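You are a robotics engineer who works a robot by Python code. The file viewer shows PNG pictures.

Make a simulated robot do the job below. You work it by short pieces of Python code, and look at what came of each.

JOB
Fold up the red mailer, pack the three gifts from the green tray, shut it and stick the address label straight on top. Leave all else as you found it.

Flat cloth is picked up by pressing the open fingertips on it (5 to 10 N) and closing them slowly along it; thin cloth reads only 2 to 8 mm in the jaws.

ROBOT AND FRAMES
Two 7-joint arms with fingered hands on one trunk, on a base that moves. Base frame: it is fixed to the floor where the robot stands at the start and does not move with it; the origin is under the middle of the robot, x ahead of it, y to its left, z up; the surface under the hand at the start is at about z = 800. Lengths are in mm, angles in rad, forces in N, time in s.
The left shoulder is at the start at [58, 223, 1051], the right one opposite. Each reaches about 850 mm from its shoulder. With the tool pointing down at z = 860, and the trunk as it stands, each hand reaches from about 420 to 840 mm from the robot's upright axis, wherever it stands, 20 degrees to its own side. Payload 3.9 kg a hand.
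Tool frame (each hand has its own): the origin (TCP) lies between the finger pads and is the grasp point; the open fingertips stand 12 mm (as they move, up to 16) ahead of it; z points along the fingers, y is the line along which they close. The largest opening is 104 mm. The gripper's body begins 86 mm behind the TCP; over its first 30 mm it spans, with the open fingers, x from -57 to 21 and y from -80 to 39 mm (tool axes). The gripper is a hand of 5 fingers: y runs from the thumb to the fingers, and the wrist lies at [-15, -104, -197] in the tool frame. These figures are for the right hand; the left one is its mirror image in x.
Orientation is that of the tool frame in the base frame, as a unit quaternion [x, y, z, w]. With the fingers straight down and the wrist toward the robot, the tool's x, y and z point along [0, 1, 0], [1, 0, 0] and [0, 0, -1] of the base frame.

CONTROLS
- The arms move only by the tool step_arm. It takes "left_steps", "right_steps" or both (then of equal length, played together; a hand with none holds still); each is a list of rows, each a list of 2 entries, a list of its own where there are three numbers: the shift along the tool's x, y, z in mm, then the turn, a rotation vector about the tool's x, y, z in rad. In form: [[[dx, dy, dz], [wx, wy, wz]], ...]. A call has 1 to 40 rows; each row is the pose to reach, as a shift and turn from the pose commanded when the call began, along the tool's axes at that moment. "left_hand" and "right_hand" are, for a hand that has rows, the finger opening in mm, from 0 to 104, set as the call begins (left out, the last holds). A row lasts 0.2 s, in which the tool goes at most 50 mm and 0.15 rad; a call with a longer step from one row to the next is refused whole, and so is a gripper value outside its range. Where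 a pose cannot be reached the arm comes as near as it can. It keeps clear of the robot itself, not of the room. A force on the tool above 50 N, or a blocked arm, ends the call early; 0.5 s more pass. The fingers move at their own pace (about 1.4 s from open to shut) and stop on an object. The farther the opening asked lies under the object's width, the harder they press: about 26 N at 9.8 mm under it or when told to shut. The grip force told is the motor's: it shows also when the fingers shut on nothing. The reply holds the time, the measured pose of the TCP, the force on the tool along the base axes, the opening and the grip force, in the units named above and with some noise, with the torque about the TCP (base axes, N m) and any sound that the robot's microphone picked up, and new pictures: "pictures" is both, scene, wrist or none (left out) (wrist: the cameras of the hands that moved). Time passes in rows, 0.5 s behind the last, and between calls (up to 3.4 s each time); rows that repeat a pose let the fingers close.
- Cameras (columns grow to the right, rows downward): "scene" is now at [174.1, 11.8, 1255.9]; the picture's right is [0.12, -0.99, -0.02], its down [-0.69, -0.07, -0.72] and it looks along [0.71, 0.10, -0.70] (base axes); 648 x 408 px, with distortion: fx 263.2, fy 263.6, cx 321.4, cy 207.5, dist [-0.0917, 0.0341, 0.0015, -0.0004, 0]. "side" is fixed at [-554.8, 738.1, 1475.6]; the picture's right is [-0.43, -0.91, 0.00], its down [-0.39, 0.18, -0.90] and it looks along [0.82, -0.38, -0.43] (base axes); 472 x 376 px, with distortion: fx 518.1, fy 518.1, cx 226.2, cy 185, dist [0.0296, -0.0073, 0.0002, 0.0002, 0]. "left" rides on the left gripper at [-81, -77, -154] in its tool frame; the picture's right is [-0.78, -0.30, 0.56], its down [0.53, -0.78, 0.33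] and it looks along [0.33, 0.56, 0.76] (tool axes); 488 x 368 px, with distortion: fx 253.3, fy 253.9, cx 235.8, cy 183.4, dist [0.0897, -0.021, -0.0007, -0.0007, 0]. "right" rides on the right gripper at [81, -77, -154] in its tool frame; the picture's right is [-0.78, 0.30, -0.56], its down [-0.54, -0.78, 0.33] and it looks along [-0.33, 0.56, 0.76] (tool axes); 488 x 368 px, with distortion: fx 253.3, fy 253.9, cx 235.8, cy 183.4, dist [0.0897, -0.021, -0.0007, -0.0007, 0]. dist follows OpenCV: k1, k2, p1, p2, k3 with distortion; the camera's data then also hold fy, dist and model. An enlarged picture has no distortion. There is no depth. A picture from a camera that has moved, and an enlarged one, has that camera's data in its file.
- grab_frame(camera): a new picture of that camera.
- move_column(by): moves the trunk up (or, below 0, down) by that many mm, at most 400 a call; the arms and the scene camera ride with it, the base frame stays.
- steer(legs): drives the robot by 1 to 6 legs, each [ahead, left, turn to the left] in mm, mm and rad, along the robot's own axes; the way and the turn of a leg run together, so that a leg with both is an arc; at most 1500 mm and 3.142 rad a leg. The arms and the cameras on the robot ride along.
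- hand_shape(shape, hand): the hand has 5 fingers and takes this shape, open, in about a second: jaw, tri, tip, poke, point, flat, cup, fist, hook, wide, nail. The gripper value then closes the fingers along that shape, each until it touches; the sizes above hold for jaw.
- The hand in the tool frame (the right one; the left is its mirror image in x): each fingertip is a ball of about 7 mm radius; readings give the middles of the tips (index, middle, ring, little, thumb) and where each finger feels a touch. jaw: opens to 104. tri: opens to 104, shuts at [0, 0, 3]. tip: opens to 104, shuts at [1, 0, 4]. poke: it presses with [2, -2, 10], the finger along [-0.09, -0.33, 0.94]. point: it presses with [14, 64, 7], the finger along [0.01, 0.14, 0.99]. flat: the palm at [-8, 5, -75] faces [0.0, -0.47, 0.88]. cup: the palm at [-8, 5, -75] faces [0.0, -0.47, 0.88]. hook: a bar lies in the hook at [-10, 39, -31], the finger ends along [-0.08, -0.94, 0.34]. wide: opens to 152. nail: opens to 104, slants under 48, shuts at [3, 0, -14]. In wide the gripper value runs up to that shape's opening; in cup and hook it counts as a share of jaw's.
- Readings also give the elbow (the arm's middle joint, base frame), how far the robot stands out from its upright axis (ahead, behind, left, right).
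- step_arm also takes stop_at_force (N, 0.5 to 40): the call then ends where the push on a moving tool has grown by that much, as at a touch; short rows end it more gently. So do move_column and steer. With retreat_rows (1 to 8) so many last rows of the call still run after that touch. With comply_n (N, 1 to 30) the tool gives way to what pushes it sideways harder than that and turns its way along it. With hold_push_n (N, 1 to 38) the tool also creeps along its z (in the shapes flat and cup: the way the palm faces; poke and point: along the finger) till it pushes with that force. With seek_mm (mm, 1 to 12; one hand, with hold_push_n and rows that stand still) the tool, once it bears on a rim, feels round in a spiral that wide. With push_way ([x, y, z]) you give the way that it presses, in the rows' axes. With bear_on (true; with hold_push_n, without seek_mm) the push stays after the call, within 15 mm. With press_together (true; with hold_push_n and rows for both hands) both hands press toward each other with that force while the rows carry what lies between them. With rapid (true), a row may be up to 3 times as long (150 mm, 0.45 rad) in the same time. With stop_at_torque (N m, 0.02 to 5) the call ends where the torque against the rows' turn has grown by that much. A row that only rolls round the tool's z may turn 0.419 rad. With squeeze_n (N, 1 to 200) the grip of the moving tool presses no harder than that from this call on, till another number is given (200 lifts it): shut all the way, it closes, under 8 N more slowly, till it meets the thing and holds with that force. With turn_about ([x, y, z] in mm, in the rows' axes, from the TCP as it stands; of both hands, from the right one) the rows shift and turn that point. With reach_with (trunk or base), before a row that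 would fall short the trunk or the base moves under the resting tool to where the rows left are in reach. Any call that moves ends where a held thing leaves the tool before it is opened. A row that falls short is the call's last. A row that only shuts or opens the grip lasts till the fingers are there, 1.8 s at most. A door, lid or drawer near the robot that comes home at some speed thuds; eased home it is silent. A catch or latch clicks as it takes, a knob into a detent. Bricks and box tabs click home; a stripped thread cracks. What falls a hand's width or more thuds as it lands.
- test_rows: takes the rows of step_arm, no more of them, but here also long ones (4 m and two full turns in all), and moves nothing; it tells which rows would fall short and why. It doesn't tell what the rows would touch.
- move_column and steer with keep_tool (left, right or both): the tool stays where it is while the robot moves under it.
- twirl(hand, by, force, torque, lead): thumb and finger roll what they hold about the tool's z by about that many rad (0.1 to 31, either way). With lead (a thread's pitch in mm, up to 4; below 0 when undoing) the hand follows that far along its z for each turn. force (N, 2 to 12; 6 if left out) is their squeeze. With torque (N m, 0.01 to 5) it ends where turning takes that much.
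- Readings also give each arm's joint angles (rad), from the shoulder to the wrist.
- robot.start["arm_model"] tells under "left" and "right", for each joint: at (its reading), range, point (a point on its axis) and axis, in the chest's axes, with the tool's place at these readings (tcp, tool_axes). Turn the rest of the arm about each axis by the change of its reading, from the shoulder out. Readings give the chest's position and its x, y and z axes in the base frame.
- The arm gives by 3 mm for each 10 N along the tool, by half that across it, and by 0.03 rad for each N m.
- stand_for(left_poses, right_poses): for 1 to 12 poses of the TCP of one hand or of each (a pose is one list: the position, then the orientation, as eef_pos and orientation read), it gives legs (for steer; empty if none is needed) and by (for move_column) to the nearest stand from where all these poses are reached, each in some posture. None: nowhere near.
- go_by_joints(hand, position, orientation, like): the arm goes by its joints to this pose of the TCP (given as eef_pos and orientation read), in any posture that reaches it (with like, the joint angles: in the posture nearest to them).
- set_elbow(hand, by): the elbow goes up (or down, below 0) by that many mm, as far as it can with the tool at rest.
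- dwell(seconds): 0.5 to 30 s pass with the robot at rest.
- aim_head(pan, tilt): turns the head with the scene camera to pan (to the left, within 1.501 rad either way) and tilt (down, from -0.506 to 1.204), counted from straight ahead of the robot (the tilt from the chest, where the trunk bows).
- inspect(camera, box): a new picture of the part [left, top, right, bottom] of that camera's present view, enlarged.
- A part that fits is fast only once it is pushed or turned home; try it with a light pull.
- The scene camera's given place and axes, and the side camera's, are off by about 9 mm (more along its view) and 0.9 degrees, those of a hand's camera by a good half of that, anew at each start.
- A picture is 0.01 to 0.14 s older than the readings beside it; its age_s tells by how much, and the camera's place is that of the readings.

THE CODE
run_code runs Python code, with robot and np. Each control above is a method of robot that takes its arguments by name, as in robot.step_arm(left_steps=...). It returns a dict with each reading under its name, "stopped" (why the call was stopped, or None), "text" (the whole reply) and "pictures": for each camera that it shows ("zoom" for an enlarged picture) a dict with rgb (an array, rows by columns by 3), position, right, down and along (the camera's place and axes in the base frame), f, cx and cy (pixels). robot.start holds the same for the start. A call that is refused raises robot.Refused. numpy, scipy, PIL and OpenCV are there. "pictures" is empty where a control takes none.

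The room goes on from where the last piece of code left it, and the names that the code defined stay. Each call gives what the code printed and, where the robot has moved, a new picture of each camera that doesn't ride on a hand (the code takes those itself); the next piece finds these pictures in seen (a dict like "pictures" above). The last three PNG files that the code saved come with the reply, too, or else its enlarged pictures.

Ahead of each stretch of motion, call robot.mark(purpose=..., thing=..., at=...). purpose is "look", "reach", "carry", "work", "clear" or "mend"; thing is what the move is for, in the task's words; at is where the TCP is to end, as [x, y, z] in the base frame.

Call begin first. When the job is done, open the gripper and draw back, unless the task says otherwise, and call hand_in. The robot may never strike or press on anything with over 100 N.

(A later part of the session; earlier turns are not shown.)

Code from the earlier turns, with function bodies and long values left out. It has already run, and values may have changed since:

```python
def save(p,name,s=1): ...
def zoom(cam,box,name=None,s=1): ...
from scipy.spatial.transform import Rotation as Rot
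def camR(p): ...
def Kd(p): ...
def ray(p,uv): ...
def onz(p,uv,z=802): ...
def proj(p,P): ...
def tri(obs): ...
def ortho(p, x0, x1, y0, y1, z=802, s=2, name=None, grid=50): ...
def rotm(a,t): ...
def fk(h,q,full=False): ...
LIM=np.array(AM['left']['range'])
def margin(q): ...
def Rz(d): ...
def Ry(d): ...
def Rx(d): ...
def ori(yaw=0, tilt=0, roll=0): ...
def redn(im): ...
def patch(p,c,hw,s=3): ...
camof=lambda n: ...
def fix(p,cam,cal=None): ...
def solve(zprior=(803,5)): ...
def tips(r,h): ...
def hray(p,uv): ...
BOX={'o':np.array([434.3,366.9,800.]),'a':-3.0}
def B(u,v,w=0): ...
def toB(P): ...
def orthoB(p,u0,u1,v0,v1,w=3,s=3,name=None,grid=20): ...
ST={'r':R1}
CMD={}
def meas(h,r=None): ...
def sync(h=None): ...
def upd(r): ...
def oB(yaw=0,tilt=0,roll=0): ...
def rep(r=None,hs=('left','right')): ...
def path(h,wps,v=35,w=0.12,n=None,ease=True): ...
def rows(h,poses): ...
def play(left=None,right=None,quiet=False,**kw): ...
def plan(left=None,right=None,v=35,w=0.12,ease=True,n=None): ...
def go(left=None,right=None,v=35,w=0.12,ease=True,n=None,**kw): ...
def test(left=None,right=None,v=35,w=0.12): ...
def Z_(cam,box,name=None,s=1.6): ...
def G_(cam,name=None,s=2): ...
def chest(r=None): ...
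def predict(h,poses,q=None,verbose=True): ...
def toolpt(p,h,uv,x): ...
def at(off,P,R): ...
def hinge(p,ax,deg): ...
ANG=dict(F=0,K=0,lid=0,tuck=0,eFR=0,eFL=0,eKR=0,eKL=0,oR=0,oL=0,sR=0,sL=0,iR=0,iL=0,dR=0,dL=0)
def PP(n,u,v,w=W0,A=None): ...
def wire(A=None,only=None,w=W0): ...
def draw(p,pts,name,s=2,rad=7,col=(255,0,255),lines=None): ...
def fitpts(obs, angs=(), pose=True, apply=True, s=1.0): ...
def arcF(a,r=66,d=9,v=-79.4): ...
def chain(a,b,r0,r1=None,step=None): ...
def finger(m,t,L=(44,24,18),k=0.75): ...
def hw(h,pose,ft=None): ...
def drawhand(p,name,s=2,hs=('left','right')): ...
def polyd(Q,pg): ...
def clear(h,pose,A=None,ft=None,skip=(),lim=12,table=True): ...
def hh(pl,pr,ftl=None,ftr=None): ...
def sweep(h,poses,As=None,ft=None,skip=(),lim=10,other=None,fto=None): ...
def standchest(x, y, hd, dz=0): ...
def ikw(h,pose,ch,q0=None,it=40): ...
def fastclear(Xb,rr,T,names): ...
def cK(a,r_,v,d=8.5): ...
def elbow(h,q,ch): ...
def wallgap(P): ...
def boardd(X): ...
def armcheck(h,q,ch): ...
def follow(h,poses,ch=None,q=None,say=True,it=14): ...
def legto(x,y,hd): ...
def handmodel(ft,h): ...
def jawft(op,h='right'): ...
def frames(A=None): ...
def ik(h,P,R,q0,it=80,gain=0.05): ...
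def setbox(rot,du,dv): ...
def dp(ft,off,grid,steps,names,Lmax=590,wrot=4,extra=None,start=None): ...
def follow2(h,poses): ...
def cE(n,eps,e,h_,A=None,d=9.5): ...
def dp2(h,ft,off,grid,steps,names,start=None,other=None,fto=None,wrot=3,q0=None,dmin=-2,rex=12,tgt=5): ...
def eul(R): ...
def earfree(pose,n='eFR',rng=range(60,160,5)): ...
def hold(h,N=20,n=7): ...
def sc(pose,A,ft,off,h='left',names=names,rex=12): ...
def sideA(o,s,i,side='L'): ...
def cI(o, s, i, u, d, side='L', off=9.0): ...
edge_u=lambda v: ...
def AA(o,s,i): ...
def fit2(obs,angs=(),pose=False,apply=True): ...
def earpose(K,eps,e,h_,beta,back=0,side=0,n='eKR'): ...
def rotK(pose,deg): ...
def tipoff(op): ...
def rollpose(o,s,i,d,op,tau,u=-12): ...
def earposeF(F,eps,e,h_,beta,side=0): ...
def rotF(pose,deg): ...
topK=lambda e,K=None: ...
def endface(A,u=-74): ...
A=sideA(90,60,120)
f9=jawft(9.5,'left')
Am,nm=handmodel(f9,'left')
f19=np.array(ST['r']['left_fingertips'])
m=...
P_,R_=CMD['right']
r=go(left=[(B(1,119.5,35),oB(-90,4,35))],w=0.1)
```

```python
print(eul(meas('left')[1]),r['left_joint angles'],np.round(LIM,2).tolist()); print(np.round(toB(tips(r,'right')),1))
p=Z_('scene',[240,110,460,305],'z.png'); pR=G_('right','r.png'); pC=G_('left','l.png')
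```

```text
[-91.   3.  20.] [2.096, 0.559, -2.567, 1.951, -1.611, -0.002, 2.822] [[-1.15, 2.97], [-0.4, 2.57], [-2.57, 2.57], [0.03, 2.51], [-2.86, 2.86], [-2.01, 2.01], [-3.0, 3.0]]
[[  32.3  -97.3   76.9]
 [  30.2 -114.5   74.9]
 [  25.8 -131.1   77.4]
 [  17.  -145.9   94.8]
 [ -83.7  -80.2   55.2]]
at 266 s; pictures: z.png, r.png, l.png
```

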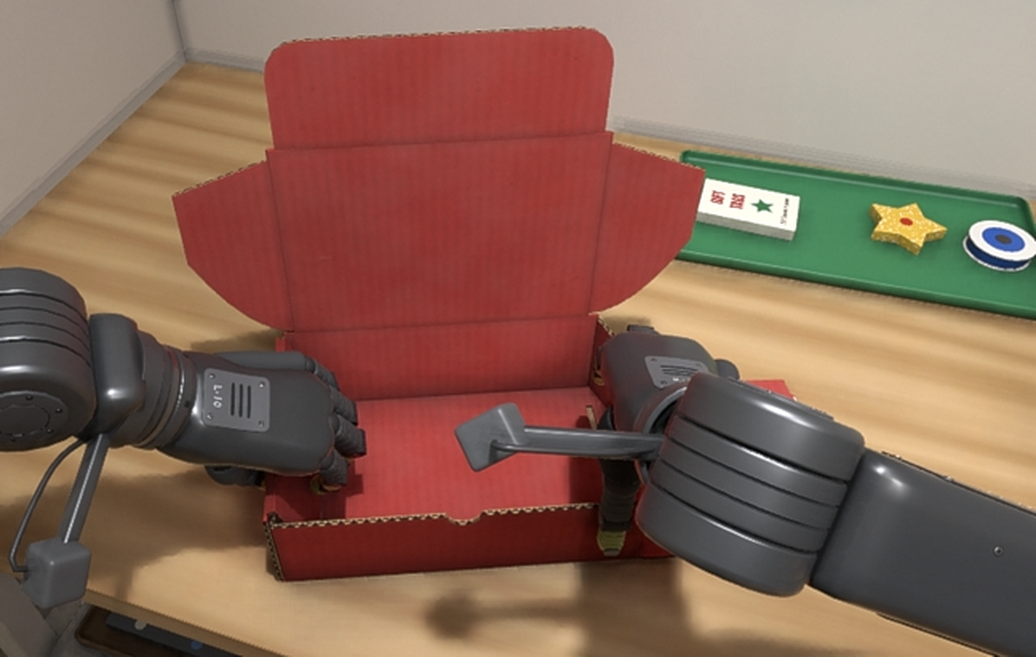

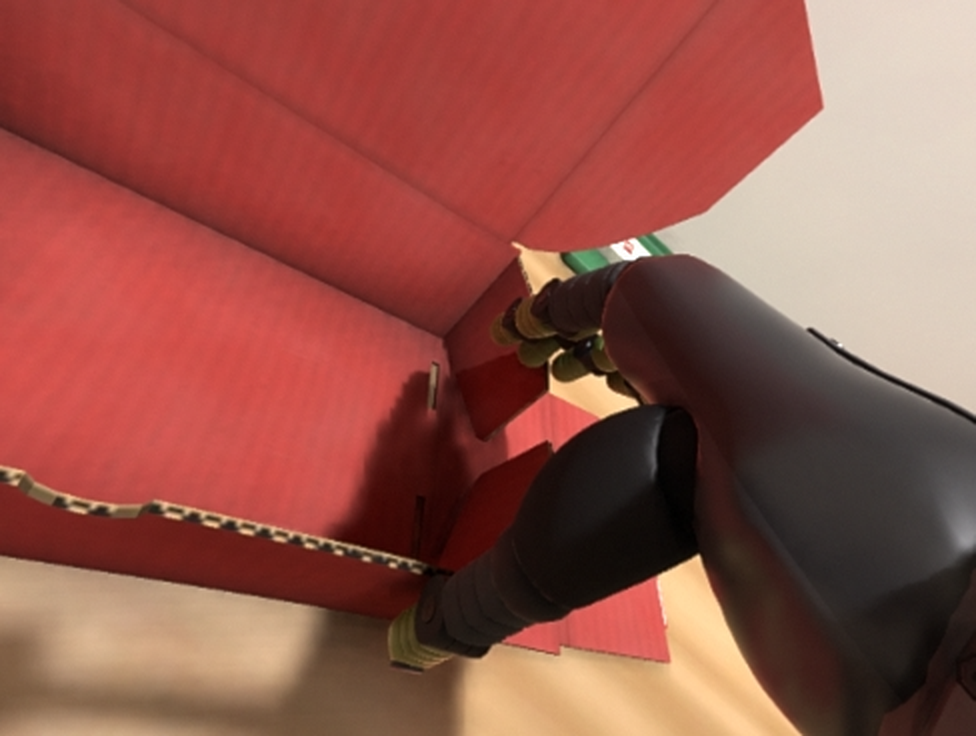

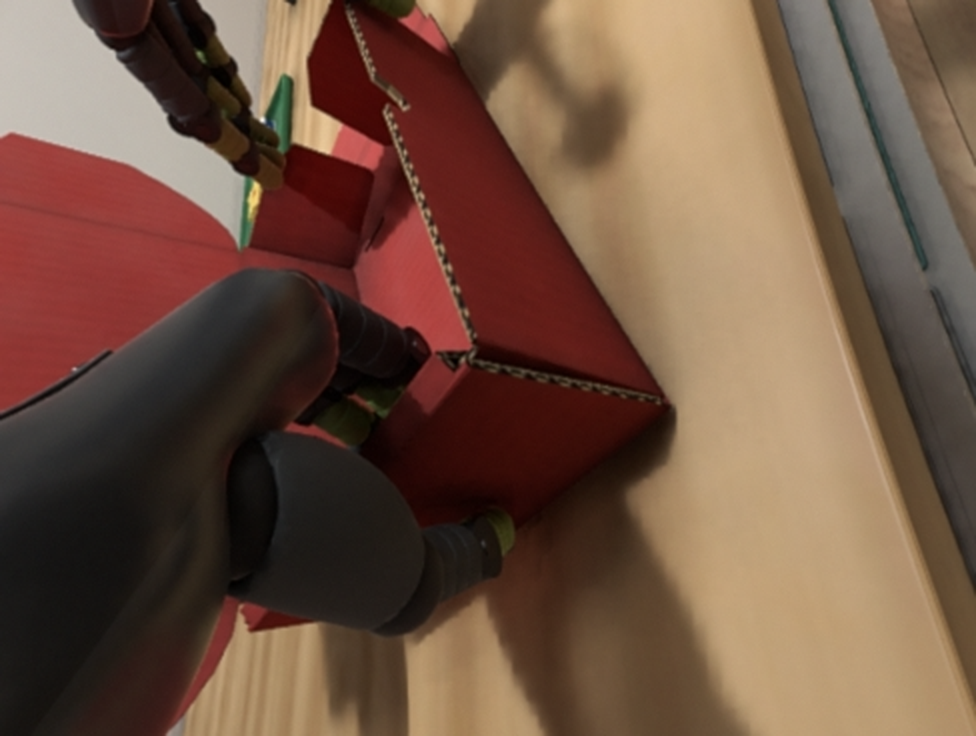

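```python
ANG.update(sideA(90,58,109)); ANG['F']=85; ANG['K']=84; ANG['eKR']=70
fit2([(pR,(559,654),2,'oR',(-78,-196.5)),(pR,(669,662),2,'iR',(-71,-276)),(pR,(823,106),2,'dR',(272,-176,3.3)),(pR,(705,212),2,'dR',(217,-176,3.3)),(pR,(444,338),2,'base',(75,-117,3.3)),(pR,(547,391),2,'eKR',(134,-190,3.3)),
 (p,(279,581),1.6,'oL',(-78,121,0.3)),(p,(174,197),1.6,'dL',(272,176,3.3)),(p,(705,171),1.6,'dR',(272,-176,3.3)),(p,(271,526),1.6,'F',(-151.5,118,1.8)),(p,(262,520),1.6,'oL',(-78,196.5,0.3)),(p,(784,380),1.6,'iR',(71,-276)),
 (pC,(668,404),2,'oL',(-78,121,0.3)),(pC,(463,364),2,'oL',(-78,196.5,0.3)),(pC,(477,358),2,'F',(-151.5,118,0.3))],('F','K','eKR','oL'),pose=True)
print(np.round(toB(tips(r,'left')),1)); print(np.round(toB(tips(r,'right')),1)); print(toB(meas('left')[0]),eul(meas('left')[1]))
def nullscan(h,pose,q0=None,ch=None,n=40):
    ch=ch or chest(); c,C=ch; P=C.T@(pose[0]-c); Rr=C.T@pose[1]; out=[]
    q,_,_=ik(h,P,Rr,np.array(ST['r'][h+'_joint angles']) if q0 is None else q0,100)
    for sg in (1,-1):
        qq=q.copy(); prev=None
        for k in range(n):
            p_,Rt,ax,pt=fk(h,qq,True); J=np.vstack([np.cross(ax,p_-pt).T/300,ax.T]); nv=np.linalg.svd(J)[2][-1]
            if prev is None: nv=nv*sg
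            elif nv@prev<0: nv=-nv
            prev=nv; qq=qq+0.12*nv
            for _ in range(4):
                p_,Rt,ax,pt=fk(h,qq,True); J=np.vstack([np.cross(ax,p_-pt).T/300,ax.T]); e=np.r_[(P-p_)/300,Rot.from_matrix(Rr@Rt.T).as_rotvec()]; qq=qq+np.linalg.pinv(J,1e-3)@e
            m=margin(qq)
            if m<-0.25: break
            out.append((sg*(k+1),round(m,2),toB(elbow(h,qq,ch)).round().tolist(),round(armcheck(h,qq,ch)),qq.round(2).tolist()))
    return sorted(out)
for x in nullscan('left',meas('left'))[::4]: print(x)
print()
for x in nullscan('left',(B(1,119,30),oB(-90,4,35)))[::4]: print(x)
```

```text
box [449.5 324.9 800. ] 19.33 {'F': 87.5, 'K': 84.4, 'eKR': 69.0, 'oL': 90.2} res [1.  0.6 0.7 1.1 1.6 1.5 0.8 1.5 1.8 1.4 1.4 0.6 1.6 1.7 2.7]
[[-17.8  93.4  27.3]
 [ -2.1  93.2  33.8]
 [ 11.   93.1  42.6]
 [ 20.9  91.7  60. ]
 [-12.6 129.8  29.6]]
[[  23.3 -104.9   76.9]
 [  21.5 -122.1   74.9]
 [  17.1 -138.7   77.4]
 [   8.6 -153.6   94.8]
 [ -92.9  -89.    55.2]]
[-14.  110.4  33.4] [-90.   3.  20.]
(-35, np.float64(-0.23), [-300.0, 82.0, 92.0], 512, [0.57, -0.59, 0.45, 1.94, -3.09, 2.05, 1.27])
(-31, np.float64(-0.0), [-305.0, 139.0, 55.0], 460, [0.48, -0.38, 0.24, 1.94, -2.83, 2.01, 1.53])
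(-27, np.float64(0.11), [-304.0, 210.0, 33.0], 395, [0.45, -0.15, 0.05, 1.94, -2.58, 1.9, 1.78])
(-23, np.float64(0.28), [-296.0, 288.0, 33.0], 319, [0.46, 0.11, -0.15, 1.94, -2.36, 1.73, 2.0])
(-19, np.float64(0.5), [-281.0, 364.0, 58.0], 243, [0.53, 0.36, -0.36, 1.94, -2.17, 1.51, 2.18])
(-15, np.float64(0.58), [-261.0, 425.0, 104.0], 179, [0.66, 0.58, -0.62, 1.94, -2.03, 1.28, 2.32])
(-11, np.float64(0.58), [-241.0, 464.0, 159.0], 135, [0.86, 0.75, -0.92, 1.94, -1.92, 1.05, 2.42])
(-7, np.float64(0.5), [-223.0, 483.0, 214.0], 111, [1.11, 0.84, -1.25, 1.94, -1.84, 0.85, 2.5])
(-3, np.float64(0.44), [-207.0, 488.0, 267.0], 100, [1.38, 0.87, -1.59, 1.94, -1.77, 0.67, 2.56])
(2, np.float64(0.37), [-189.0, 476.0, 334.0], 104, [1.71, 0.82, -2.01, 1.94, -1.68, 0.43, 2.63])
(6, np.float64(0.24), [-175.0, 449.0, 390.0], 124, [1.94, 0.7, -2.33, 1.94, -1.59, 0.21, 2.68])
(10, np.float64(0.04), [-167.0, 420.0, 427.0], 149, [2.07, 0.58, -2.52, 1.94, -1.34, 0.04, 2.53])
(14, np.float64(0.02), [-166.0, 415.0, 432.0], 153, [2.08, 0.56, -2.55, 1.94, -1.0, 0.02, 2.2])
(18, np.float64(0.01), [-166.0, 413.0, 434.0], 154, [2.09, 0.56, -2.56, 1.94, -0.65, 0.01, 1.87])
(22, np.float64(0.01), [-166.0, 412.0, 435.0], 155, [2.09, 0.56, -2.56, 1.94, -0.31, 0.01, 1.53])
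(26, np.float64(0.0), [-166.0, 412.0, 435.0], 155, [2.09, 0.55, -2.56, 1.94, 0.03, 0.01, 1.19])
(30, np.float64(-0.0), [-166.0, 411.0, 436.0], 156, [2.09, 0.55, -2.57, 1.94, 0.37, 0.01, 0.85])
(34, np.float64(-0.01), [-165.0, 410.0, 437.0], 157, [2.1, 0.55, -2.57, 1.94, 0.71, 0.01, 0.51])
(38, np.float64(-0.01), [-165.0, 408.0, 438.0], 158, [2.1, 0.54, -2.58, 1.94, 1.05, 0.02, 0.18])

(-29, np.float64(-0.21), [-327.0, 77.0, 81.0], 526, [0.47, -0.61, 0.48, 2.02, -2.96, 1.88, 1.06])
(-25, np.float64(0.02), [-338.0, 140.0, 41.0], 472, [0.37, -0.38, 0.26, 2.02, -2.75, 1.81, 1.32])
(-21, np.float64(0.28), [-341.0, 219.0, 18.0], 400, [0.32, -0.12, 0.06, 2.02, -2.55, 1.67, 1.57])
(-17, np.float64(0.48), [-334.0, 304.0, 20.0], 318, [0.33, 0.15, -0.14, 2.02, -2.38, 1.49, 1.8])
(-13, np.float64(0.49), [-317.0, 384.0, 48.0], 238, [0.4, 0.42, -0.35, 2.02, -2.26, 1.27, 2.01])
(-9, np.float64(0.49), [-293.0, 445.0, 96.0], 173, [0.54, 0.65, -0.61, 2.02, -2.18, 1.04, 2.19])
(-5, np.float64(0.49), [-269.0, 482.0, 151.0], 130, [0.75, 0.81, -0.91, 2.02, -2.14, 0.84, 2.35])
(-1, np.float64(0.49), [-248.0, 499.0, 203.0], 106, [1.0, 0.9, -1.23, 2.02, -2.15, 0.67, 2.51])
(4, np.float64(0.27), [-225.0, 503.0, 261.0], 93, [1.33, 0.93, -1.64, 2.02, -2.21, 0.5, 2.74])
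(8, np.float64(0.03), [-209.0, 496.0, 303.0], 93, [1.56, 0.9, -1.93, 2.02, -2.35, 0.38, 2.98])
at 266 s; pictures: none, as the robot has not moved
```

```python
robot.mark(purpose='mend',thing='left side wall of the red mailer (free the wrist)',at=meas('left')[0].tolist())
r=upd(robot.set_elbow(hand='left',by=-200)); rep(r,['left']); print(r['left_joint angles']); sync('left')
print(np.round(toB(tips(r,'left')),1)[[0,1,4]])
z2=Z_('scene',[245,205,335,295],'z2.png',1.6)
```

```text
left tcpB [-14.1 110.5  32.9] F [-0.1  0.3 -1.1] w 18.8 g 0.0 elbB [-220.   487.4  235.7] marg 0.47
  > left_touch: [[-6.0, 9.4, 6.3], -, -, -, [0.0, -10.3, 3.1]]
[1.222, 0.866, -1.398, 1.948, -1.813, 0.768, 2.532]
[[-19.2  94.2  27.8]
 [ -2.2  93.3  33.2]
 [-13.  128.6  28.9]]
at 268 s; pictures: scene, side, z2.png
```

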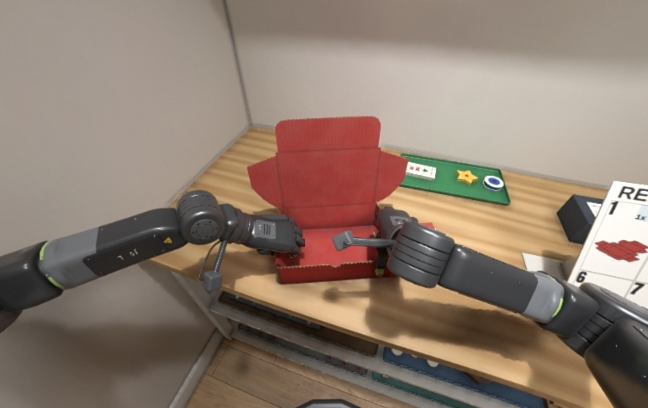

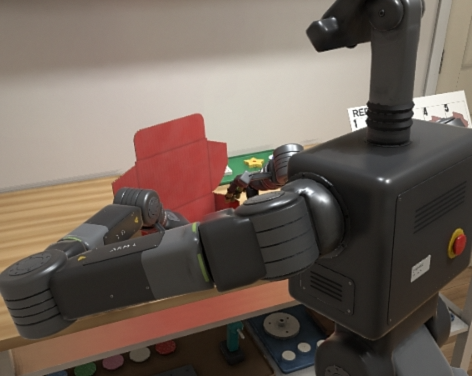

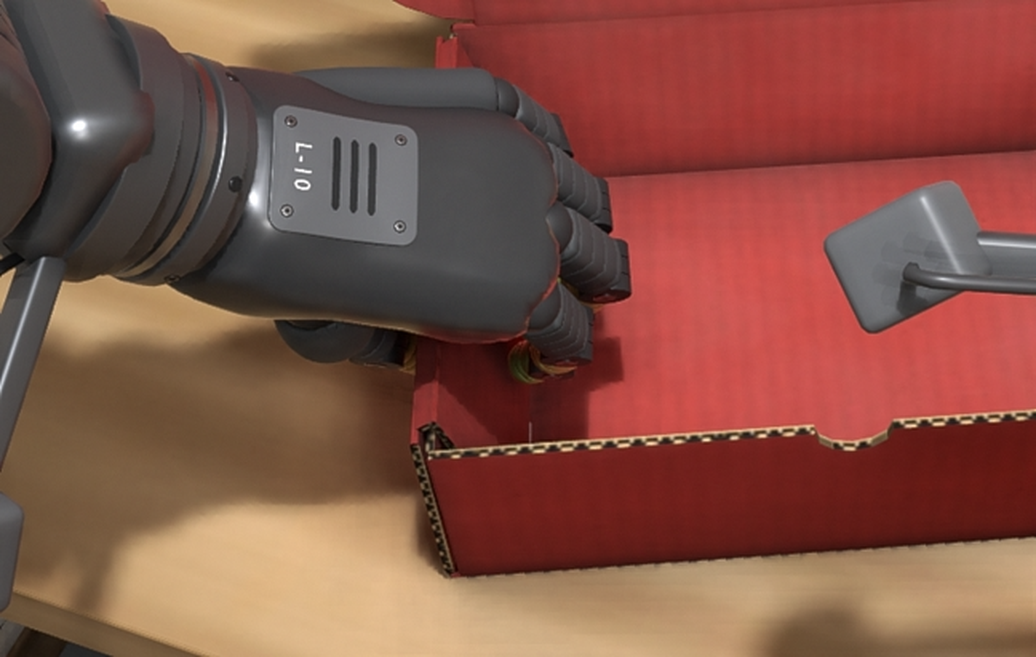

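```python
pR=G_('right','r.png')
fit2([(z2,(452,577),1.6,'oL',(-78,121,0.3)),(z2,(428,455),1.6,'F',(-151.5,118,1.8)),(z2,(411,446),1.6,'oL',(-78,196.5,0.3)),(z2,(854,448),1.6,'F',(-141,0,1.8)),(z2,(456,26),1.6,'K',(151.5,118,3.3))],(),pose=True,apply=False)
draw(pR,[],'r.png',2,lines=wire())
```

```text
box [449. 322. 800.] 19.14 {} res [1.5 1.  0.6 0.7 1.4]
at 268 s; pictures: r.png
```

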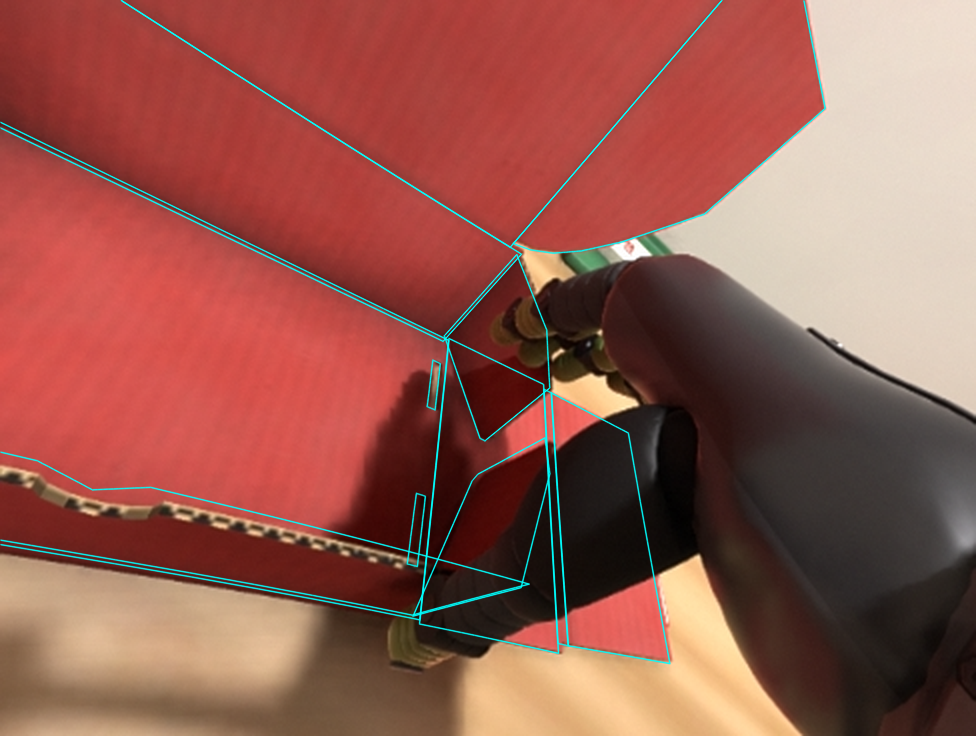

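```python
sync('right'); NEST=np.array([-19,68,-2.5]); Rw=oB(-9,9,3)
robot.mark(purpose='mend',thing='front and back walls of the red mailer (draw upright)',at=at(NEST,topK(44),Rw)[0].tolist())
P_,R_=CMD['right']
wp=[(P_+[0,0,9],R_),at(NEST,topK(44)+[0,0,13],Rw),at(NEST,topK(44)+[0,0,1.5],Rw)]
r=go(right=wp,v=6,right_hand=123); print(np.round(toB(tips(r,'right')),1))
P_,R_=CMD['right']; r=play(right=[(P_-[0,0,1.0],R_)]*3,right_hand=108,squeeze_n=7); print(np.round(toB(tips(r,'right')),1)); rep(r,['left'])
pR=G_('right','r.png'); draw(pR,[],'r.png',2,lines=wire({'K':90,'F':89}))
z2=Z_('scene',[245,205,335,295],'z2.png',1.6)
```

```text
right tcpB [ -20.8 -103.9   68.3] F [-2.4 -0.4  5.3] w 123.1 g 0.1 elbB [-263.5 -375.9  150.3] marg 0.31
  > left_touch: [[-6.4, 10.0, 5.1], -, -, -, [1.1, -10.7, 2.9]]
  > right_touch: [-, [-16.4, 75.1, 4.9], -, -, -]
  > right joints allow a turn about the tool's z of: [1.396, -4.363]
[[  45.4 -109.7   81.8]
 [  44.7 -127.3   82.4]
 [  41.4 -143.5   83.6]
 [  30.9 -157.7  101.4]
 [ -88.   -92.    60. ]]
right tcpB [ -21.7 -102.4   65.4] F [-2.5  0.   6.7] w 110.7 g 7.0 elbB [-263.5 -375.9  150.3] marg 0.31
  > left_touch: [[-7.2, 10.4, 4.7], -, -, -, [-0.1, -10.8, 3.0]]
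  > right_touch: [-, [-15.9, 68.8, 7.2], -, -, [0.9, -54.3, -0.6]]
  > right joints allow a turn about the tool's z of: [1.396, -4.363]
[[  34.4 -106.5   72.6]
 [  39.6 -125.    76.2]
 [  33.7 -141.1   75.7]
 [  25.4 -155.3   92.8]
 [ -80.9  -91.5   54.9]]
left tcpB [-16.4 111.7  31.6] F [ 0.4  0.2 -1.1] w 19.5 g 0.0 elbB [-216.6  486.8  238.3] marg 0.47
  > left_touch: [[-7.2, 10.4, 4.7], -, -, -, [-0.1, -10.8, 3.0]]
  > right_touch: [-, [-15.9, 68.8, 7.2], -, -, [0.9, -54.3, -0.6]]
  > right joints allow a turn about the tool's z of: [1.396, -4.363]
at 272 s; pictures: scene, side, r.png, z2.png
```

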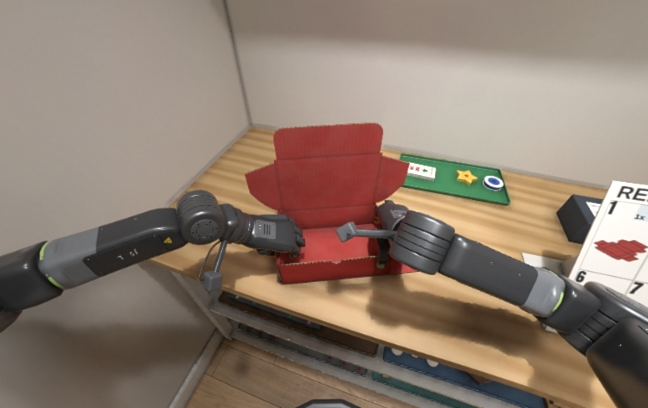

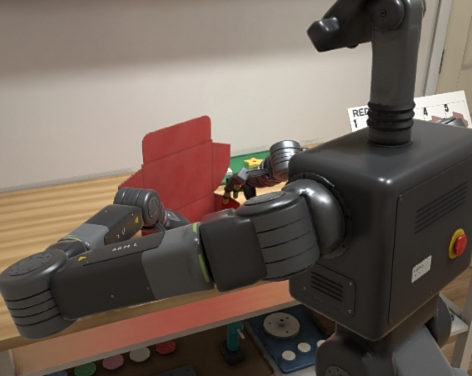

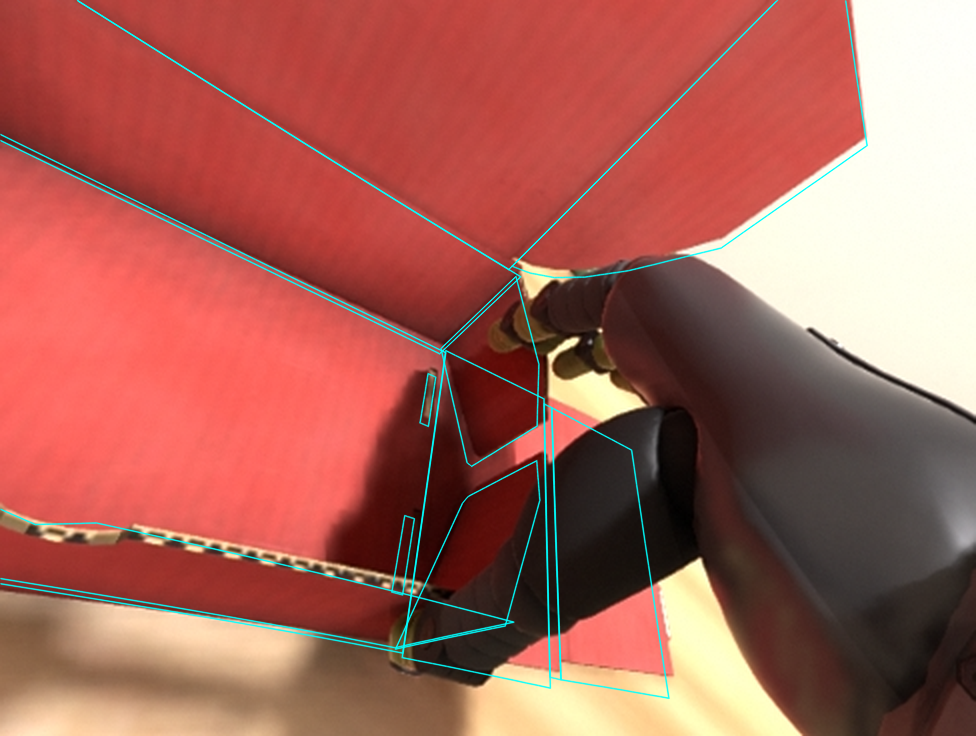

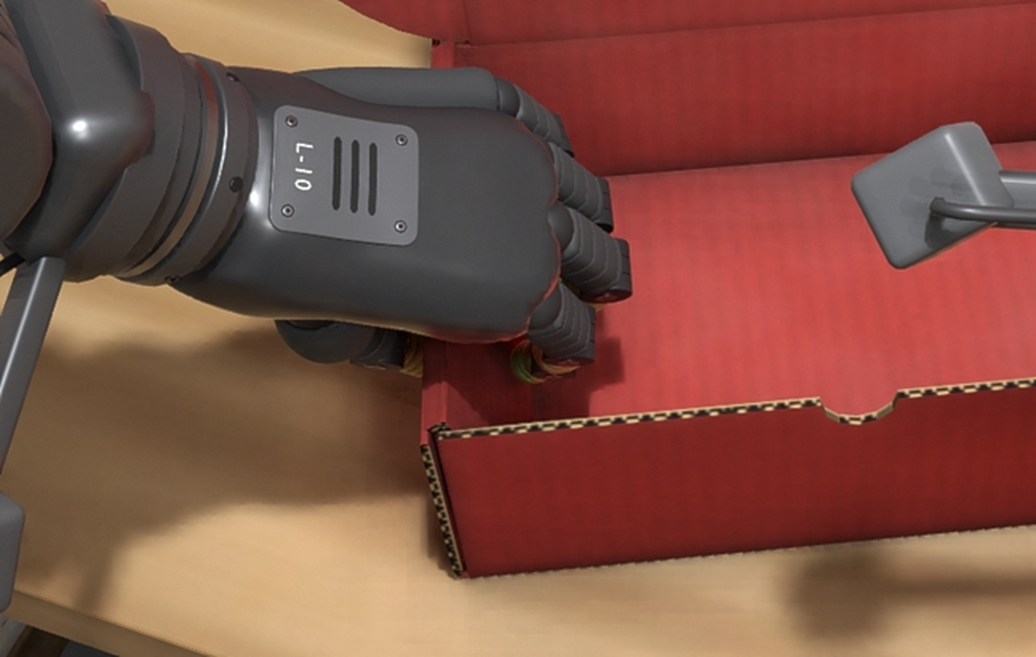

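```python
robot.mark(purpose='work',thing='left side wall of the red mailer (press tabs into slots)',at=B(-14,119,22).tolist())
sync('left')
r=go(left=[(B(-15,116,29),oB(-89,4,25)),(B(-14,119,26),oB(-89,4,31))],n=4,ease=False,left_hand=0,squeeze_n=9); print(np.round(toB(tips(r,'left')),1)[[0,1,4]],r['left_moment'])
z2=Z_('scene',[245,205,335,295],'z2.png',1.6); pC=G_('left','l.png')
```

```text
left tcpB [-14.2 119.   29.3] F [-0.  -3.1  2.4] w 12.0 g 9.1 elbB [-239.9  503.5  227.7] marg 0.38
  > left_touch: [[-5.8, 5.8, 3.1], [11.0, 6.9, 3.0], [28.4, 5.0, -0.6], [43.0, 6.4, -11.4], [0.1, -3.0, 1.6]]
  > right_touch: [-, [-14.6, 67.9, 9.1], -, -, [3.5, -48.7, -17.0]]
  > left joints allow a turn about the tool's z of: [4.538, -0.698]
[[-18.  108.4  25. ]
 [ -2.8 108.1  32.3]
 [-13.4 127.6  28.1]] [0.04, 0.06, -0.09]
at 274 s; pictures: scene, side, z2.png, l.png
```

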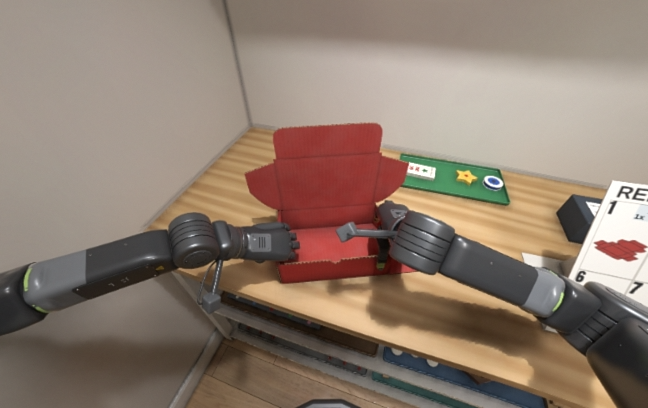

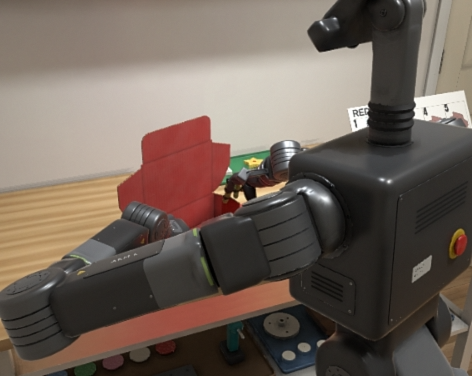

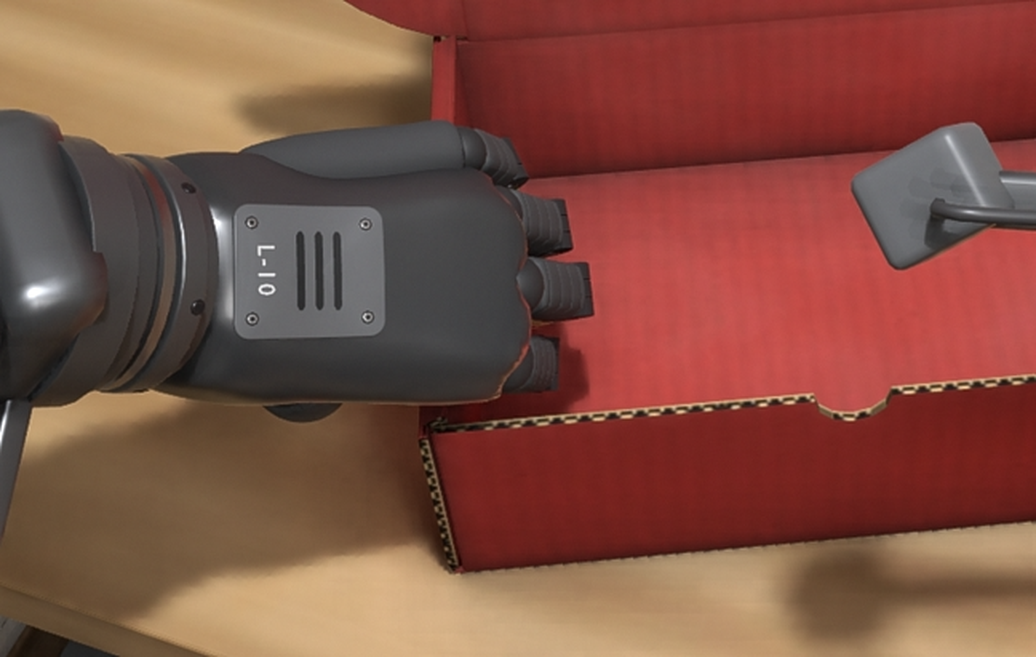

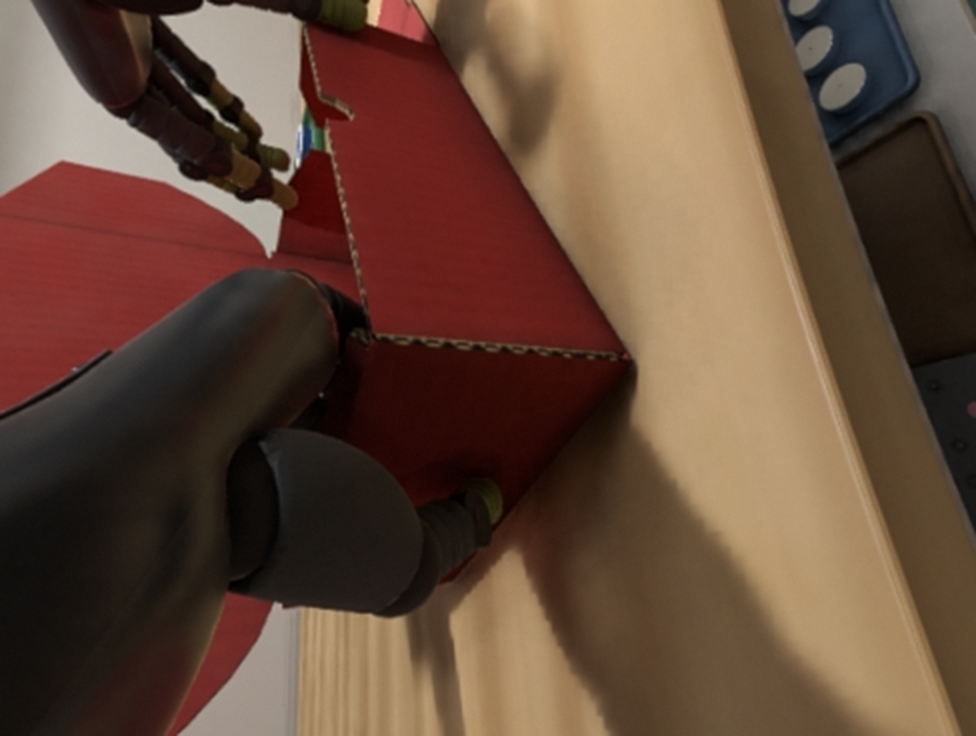

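```python
P_,R_=CMD['left']
r=go(left=[(P_-[0,0,18],R_)],n=9,ease=False,stop_at_force=30); print(np.round(toB(tips(r,'left')),1)[[0,1,4]],np.array(r['left_moment'])@Rz(BOX['a']),eul(meas('left')[1]))
print([l for l in r['text'].split('\n') if not l.startswith(('left','right','trunk','robot','stands','chest','head'))])
z2=Z_('scene',[245,205,335,295],'z2.png',1.6); pC=Z_('left',[130,120,230,220],'l.png',1.6)
```

```text
left tcpB [-13.2 117.8  17.5] F [ 0.7 -1.  16.2] w 11.9 g 9.3 elbB [-241.3  502.3  221.8] marg 0.39
  > left_touch: [[-5.8, 5.2, 2.1], [11.3, 4.7, 2.7], [27.1, 4.6, 0.4], [41.9, 5.7, -11.9], [1.5, -4.8, 2.3]]
  > right_touch: [-, [-15.0, 68.7, 9.5], -, -, [3.3, -47.7, -16.1]]
  > left joints allow a turn about the tool's z of: [4.538, -0.698]
[[-17.7 107.9  12.1]
 [ -2.2 106.8  21.4]
 [-10.7 128.   15.7]] [0.1 0.3 0. ] [-89.   4.  31.]
['t: 276.4', 'stops so far: 1']
at 276 s; pictures: scene, side, z2.png, l.png
```

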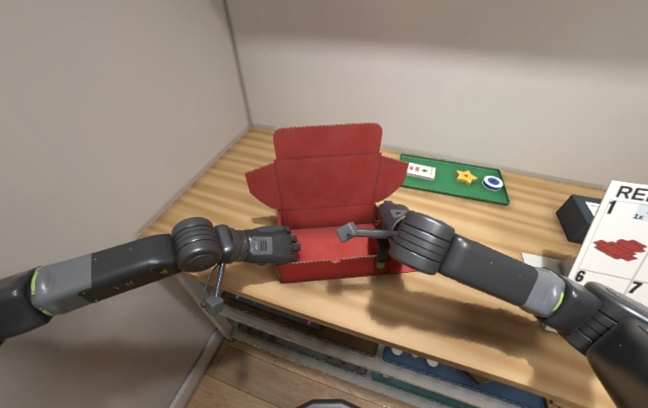

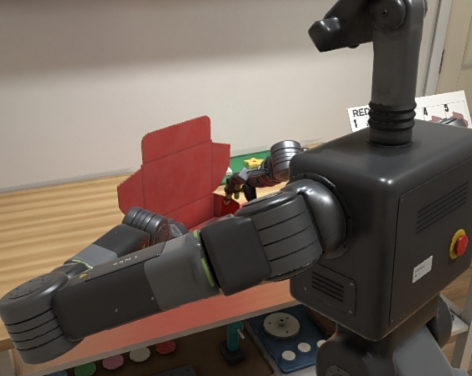

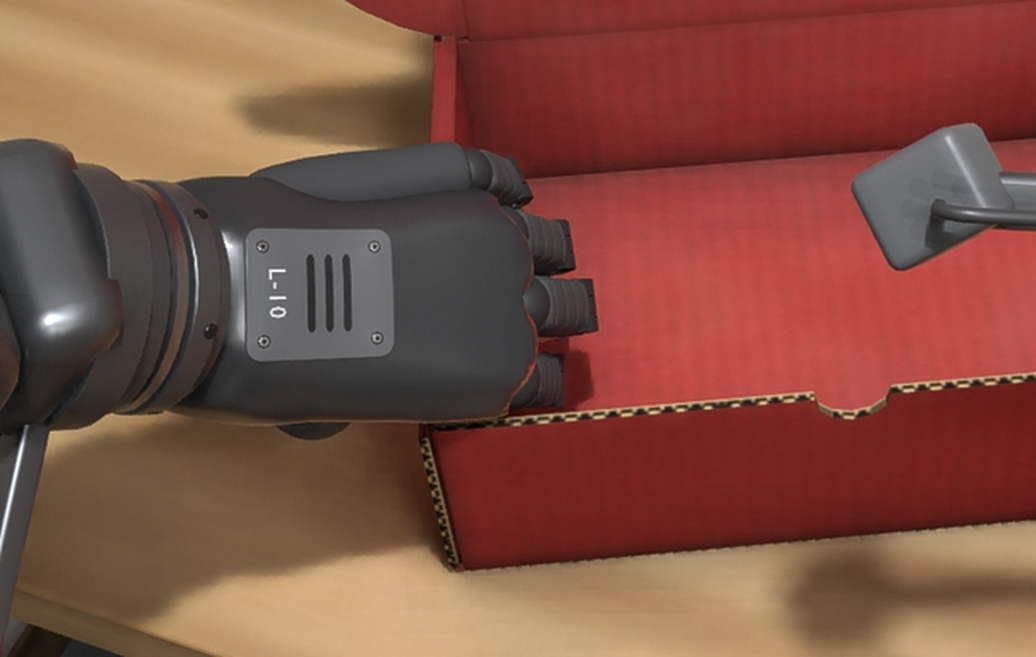

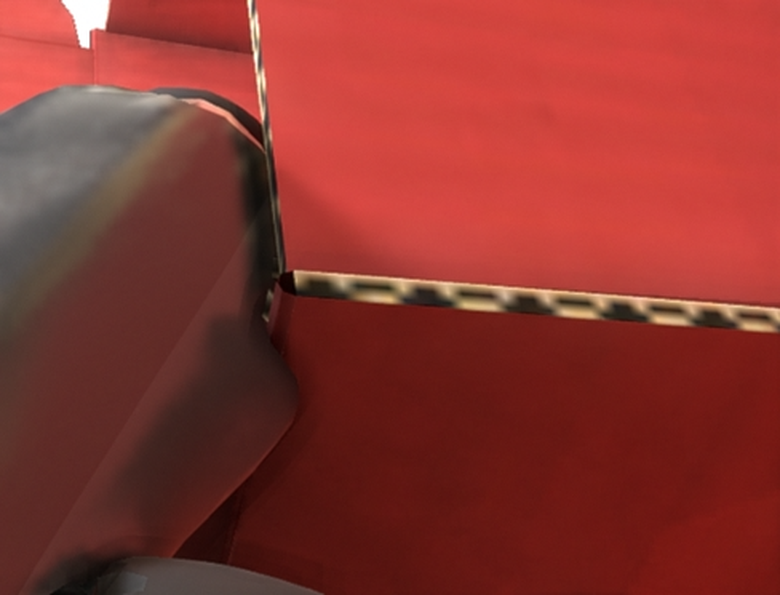

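```python
P_,R_=CMD['left']; ix=np.array(ST['r']['left_fingertips'])[0]; print(toB(P_))
tgt=at(ix,P_+R_@ix-[0,0,4],oB(-89,4,38))
r=go(left=[tgt],n=7,ease=False,stop_at_force=18); print(np.round(toB(tips(r,'left')),1)[[0,1,4]],np.array(r['left_moment'])@Rz(BOX['a']),eul(meas('left')[1]))
print([l for l in r['text'].split('\n') if not l.startswith(('left','right','trunk','robot','stands','chest','head'))])
z2=Z_('scene',[255,195,315,290],'z2.png',1.8); pC=Z_('left',[130,120,230,220],'l.png',1.6)
```

```text
[-14. 119.   8.]
left tcpB [-12.5 116.8  20. ] F [ 9.6 -2.3 26.4] w 11.0 g 9.1 elbB [-248.5  498.8  201.7] marg 0.37
  > left_touch: [[-17.0, 29.4, -80.9], [10.9, 3.8, 2.8], [26.9, 4.1, -0.1], [42.3, 5.3, -13.0], [-0.2, -4.5, 1.9]]
  > right_touch: [-, [-15.0, 68.3, 9.3], -, -, [3.0, -47.7, -16.4]]
  > left joints allow a turn about the tool's z of: [4.363, -0.524]
[[-16.5 106.9  14.4]
 [ -1.6 106.   24.6]
 [-11.7 127.6  17.7]] [0.3 2.3 0.4] [-88.   4.  35.]
['t: 278.2', 'stops so far: 1']
at 278 s; pictures: scene, side, z2.png, l.png
```

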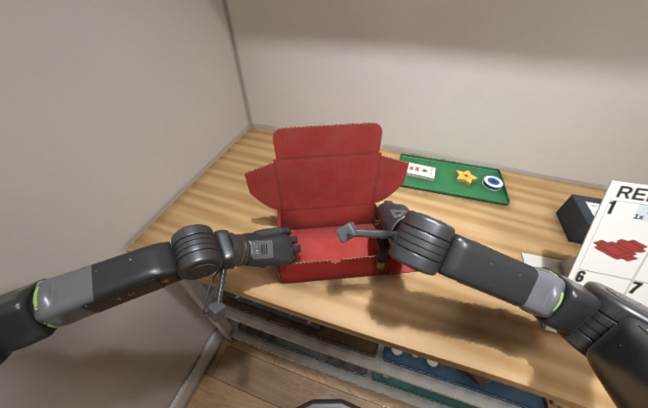

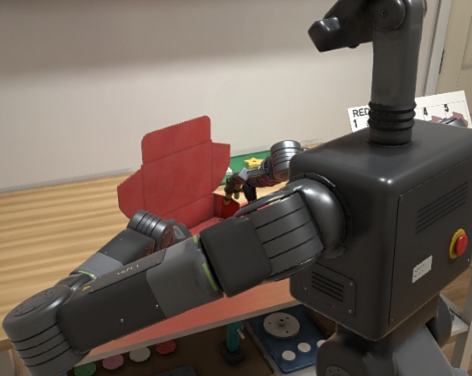

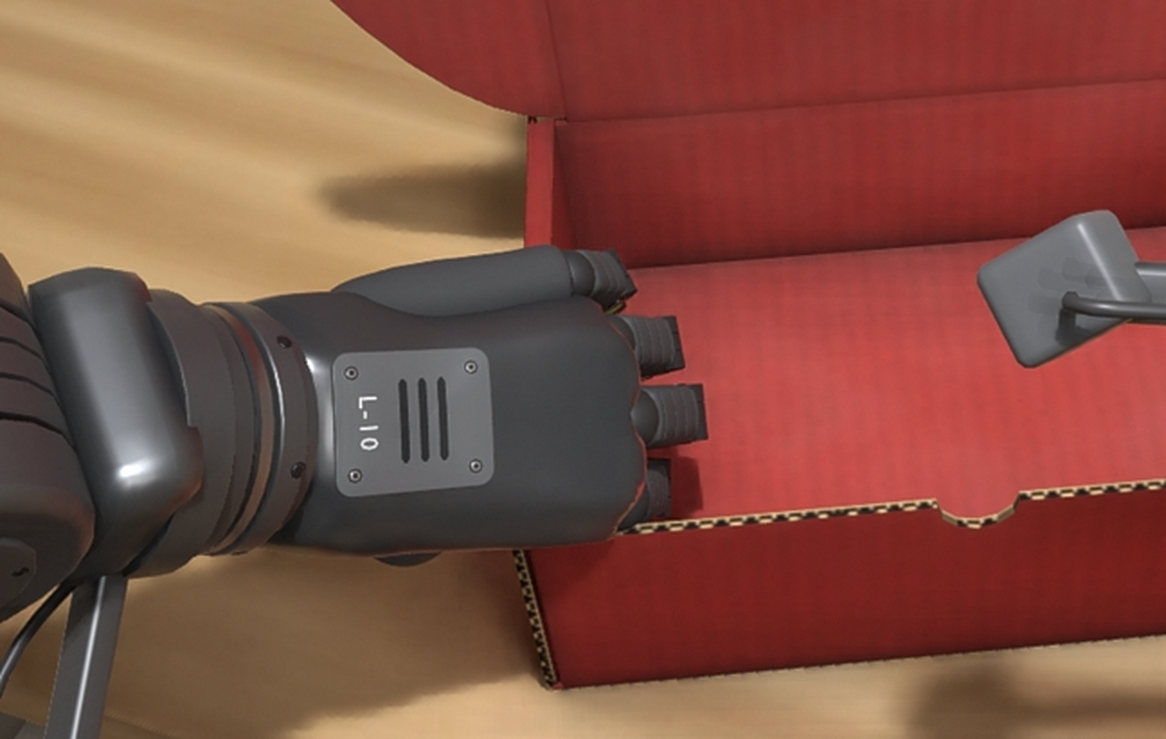

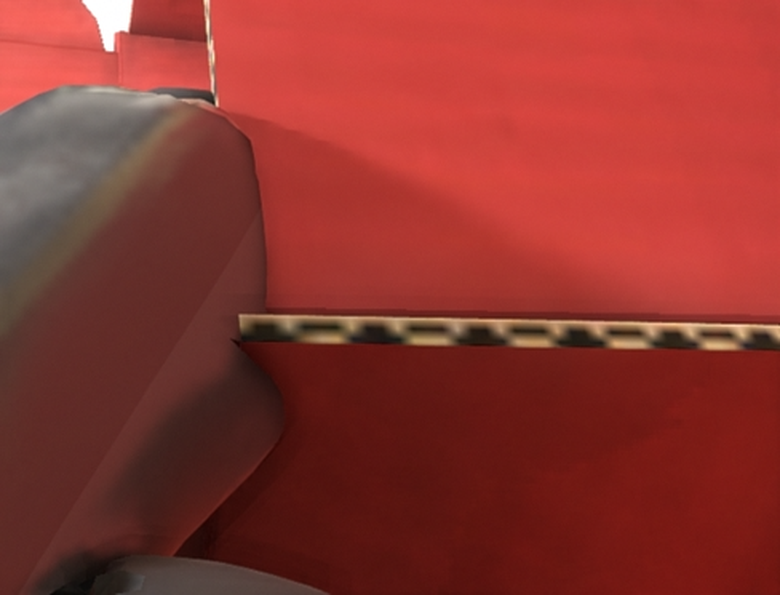

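```python
Pm,Rm_=meas('left'); ft=np.array(ST['r']['left_fingertips']); piv_=(ft[0]+ft[4])/2; Pp=Pm+Rm_@piv_; print(toB(Pp))
robot.mark(purpose='mend',thing='left side wall of the red mailer (make room to press its top)',at=at(piv_,Pp,oB(-89,4,-3))[0].tolist())
wp=[at(piv_,Pp-[0,0,6],oB(-89,4,30)),at(piv_,Pp-[0,0,3],oB(-89,4,18)),at(piv_,Pp-[0,0,2],oB(-89,4,-3))]
follow2('left',plan(left=wp,v=6,w=0.09)['left'])
r=go(left=wp,v=6,w=0.09,squeeze_n=12); print(np.round(toB(tips(r,'left')),1),np.array(r['left_moment'])@Rz(BOX['a']),eul(meas('left')[1])); rep(r,['right'])
z2=Z_('scene',[245,205,335,295],'z2.png',1.6); p=Z_('scene',[240,110,460,305],'z.png'); pC=G_('left','l.png')
```

```text
[-14.1 117.2  16. ]
0.44/112 0.47/111 0.50/111 0.54/112 0.58/114 0.61/117 0.63/121 0.65/124 0.67/128 0.68/132 [-200.3  451.1  209.5]
left tcpB [ -7.3 118.9  19.1] F [-1.6  1.8  3.3] w 9.6 g 12.5 elbB [-197.   451.8  215.7] marg 0.68
  > left_touch: [[-6.0, 4.4, 3.0], [12.5, 5.1, 2.8], [26.9, 4.9, -1.1], [42.8, 4.7, -12.2], [-0.2, -4.7, 2.2]]
  > right_touch: [-, [-15.1, 66.6, 9.6], -, -, [2.8, -48.6, -16.9]]
  > left joints allow a turn about the tool's z of: [5.585, -0.349]
[[-14.  109.   17.2]
 [  4.  107.9  16.3]
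 [ 19.8 109.1  19.3]
 [ 36.3 109.8  30.1]
 [ -7.9 129.1  16.9]] [ 0.  -0.1 -0.1] [-89.   4.  -2.]
right tcpB [ -21.1 -103.7   68.5] F [-1.5  0.4  8.2] w 98.5 g 0.5 elbB [-263.5 -375.9  150.3] marg 0.31
  > left_touch: [[-6.0, 4.4, 3.0], [12.5, 5.1, 2.8], [26.9, 4.9, -1.1], [42.8, 4.7, -12.2], [-0.2, -4.7, 2.2]]
  > right_touch: [-, [-15.1, 66.6, 9.6], -, -, [2.8, -48.6, -16.9]]
  > left joints allow a turn about the tool's z of: [5.585, -0.349]
at 281 s; pictures: scene, side, z2.png, z.png, l.png
```

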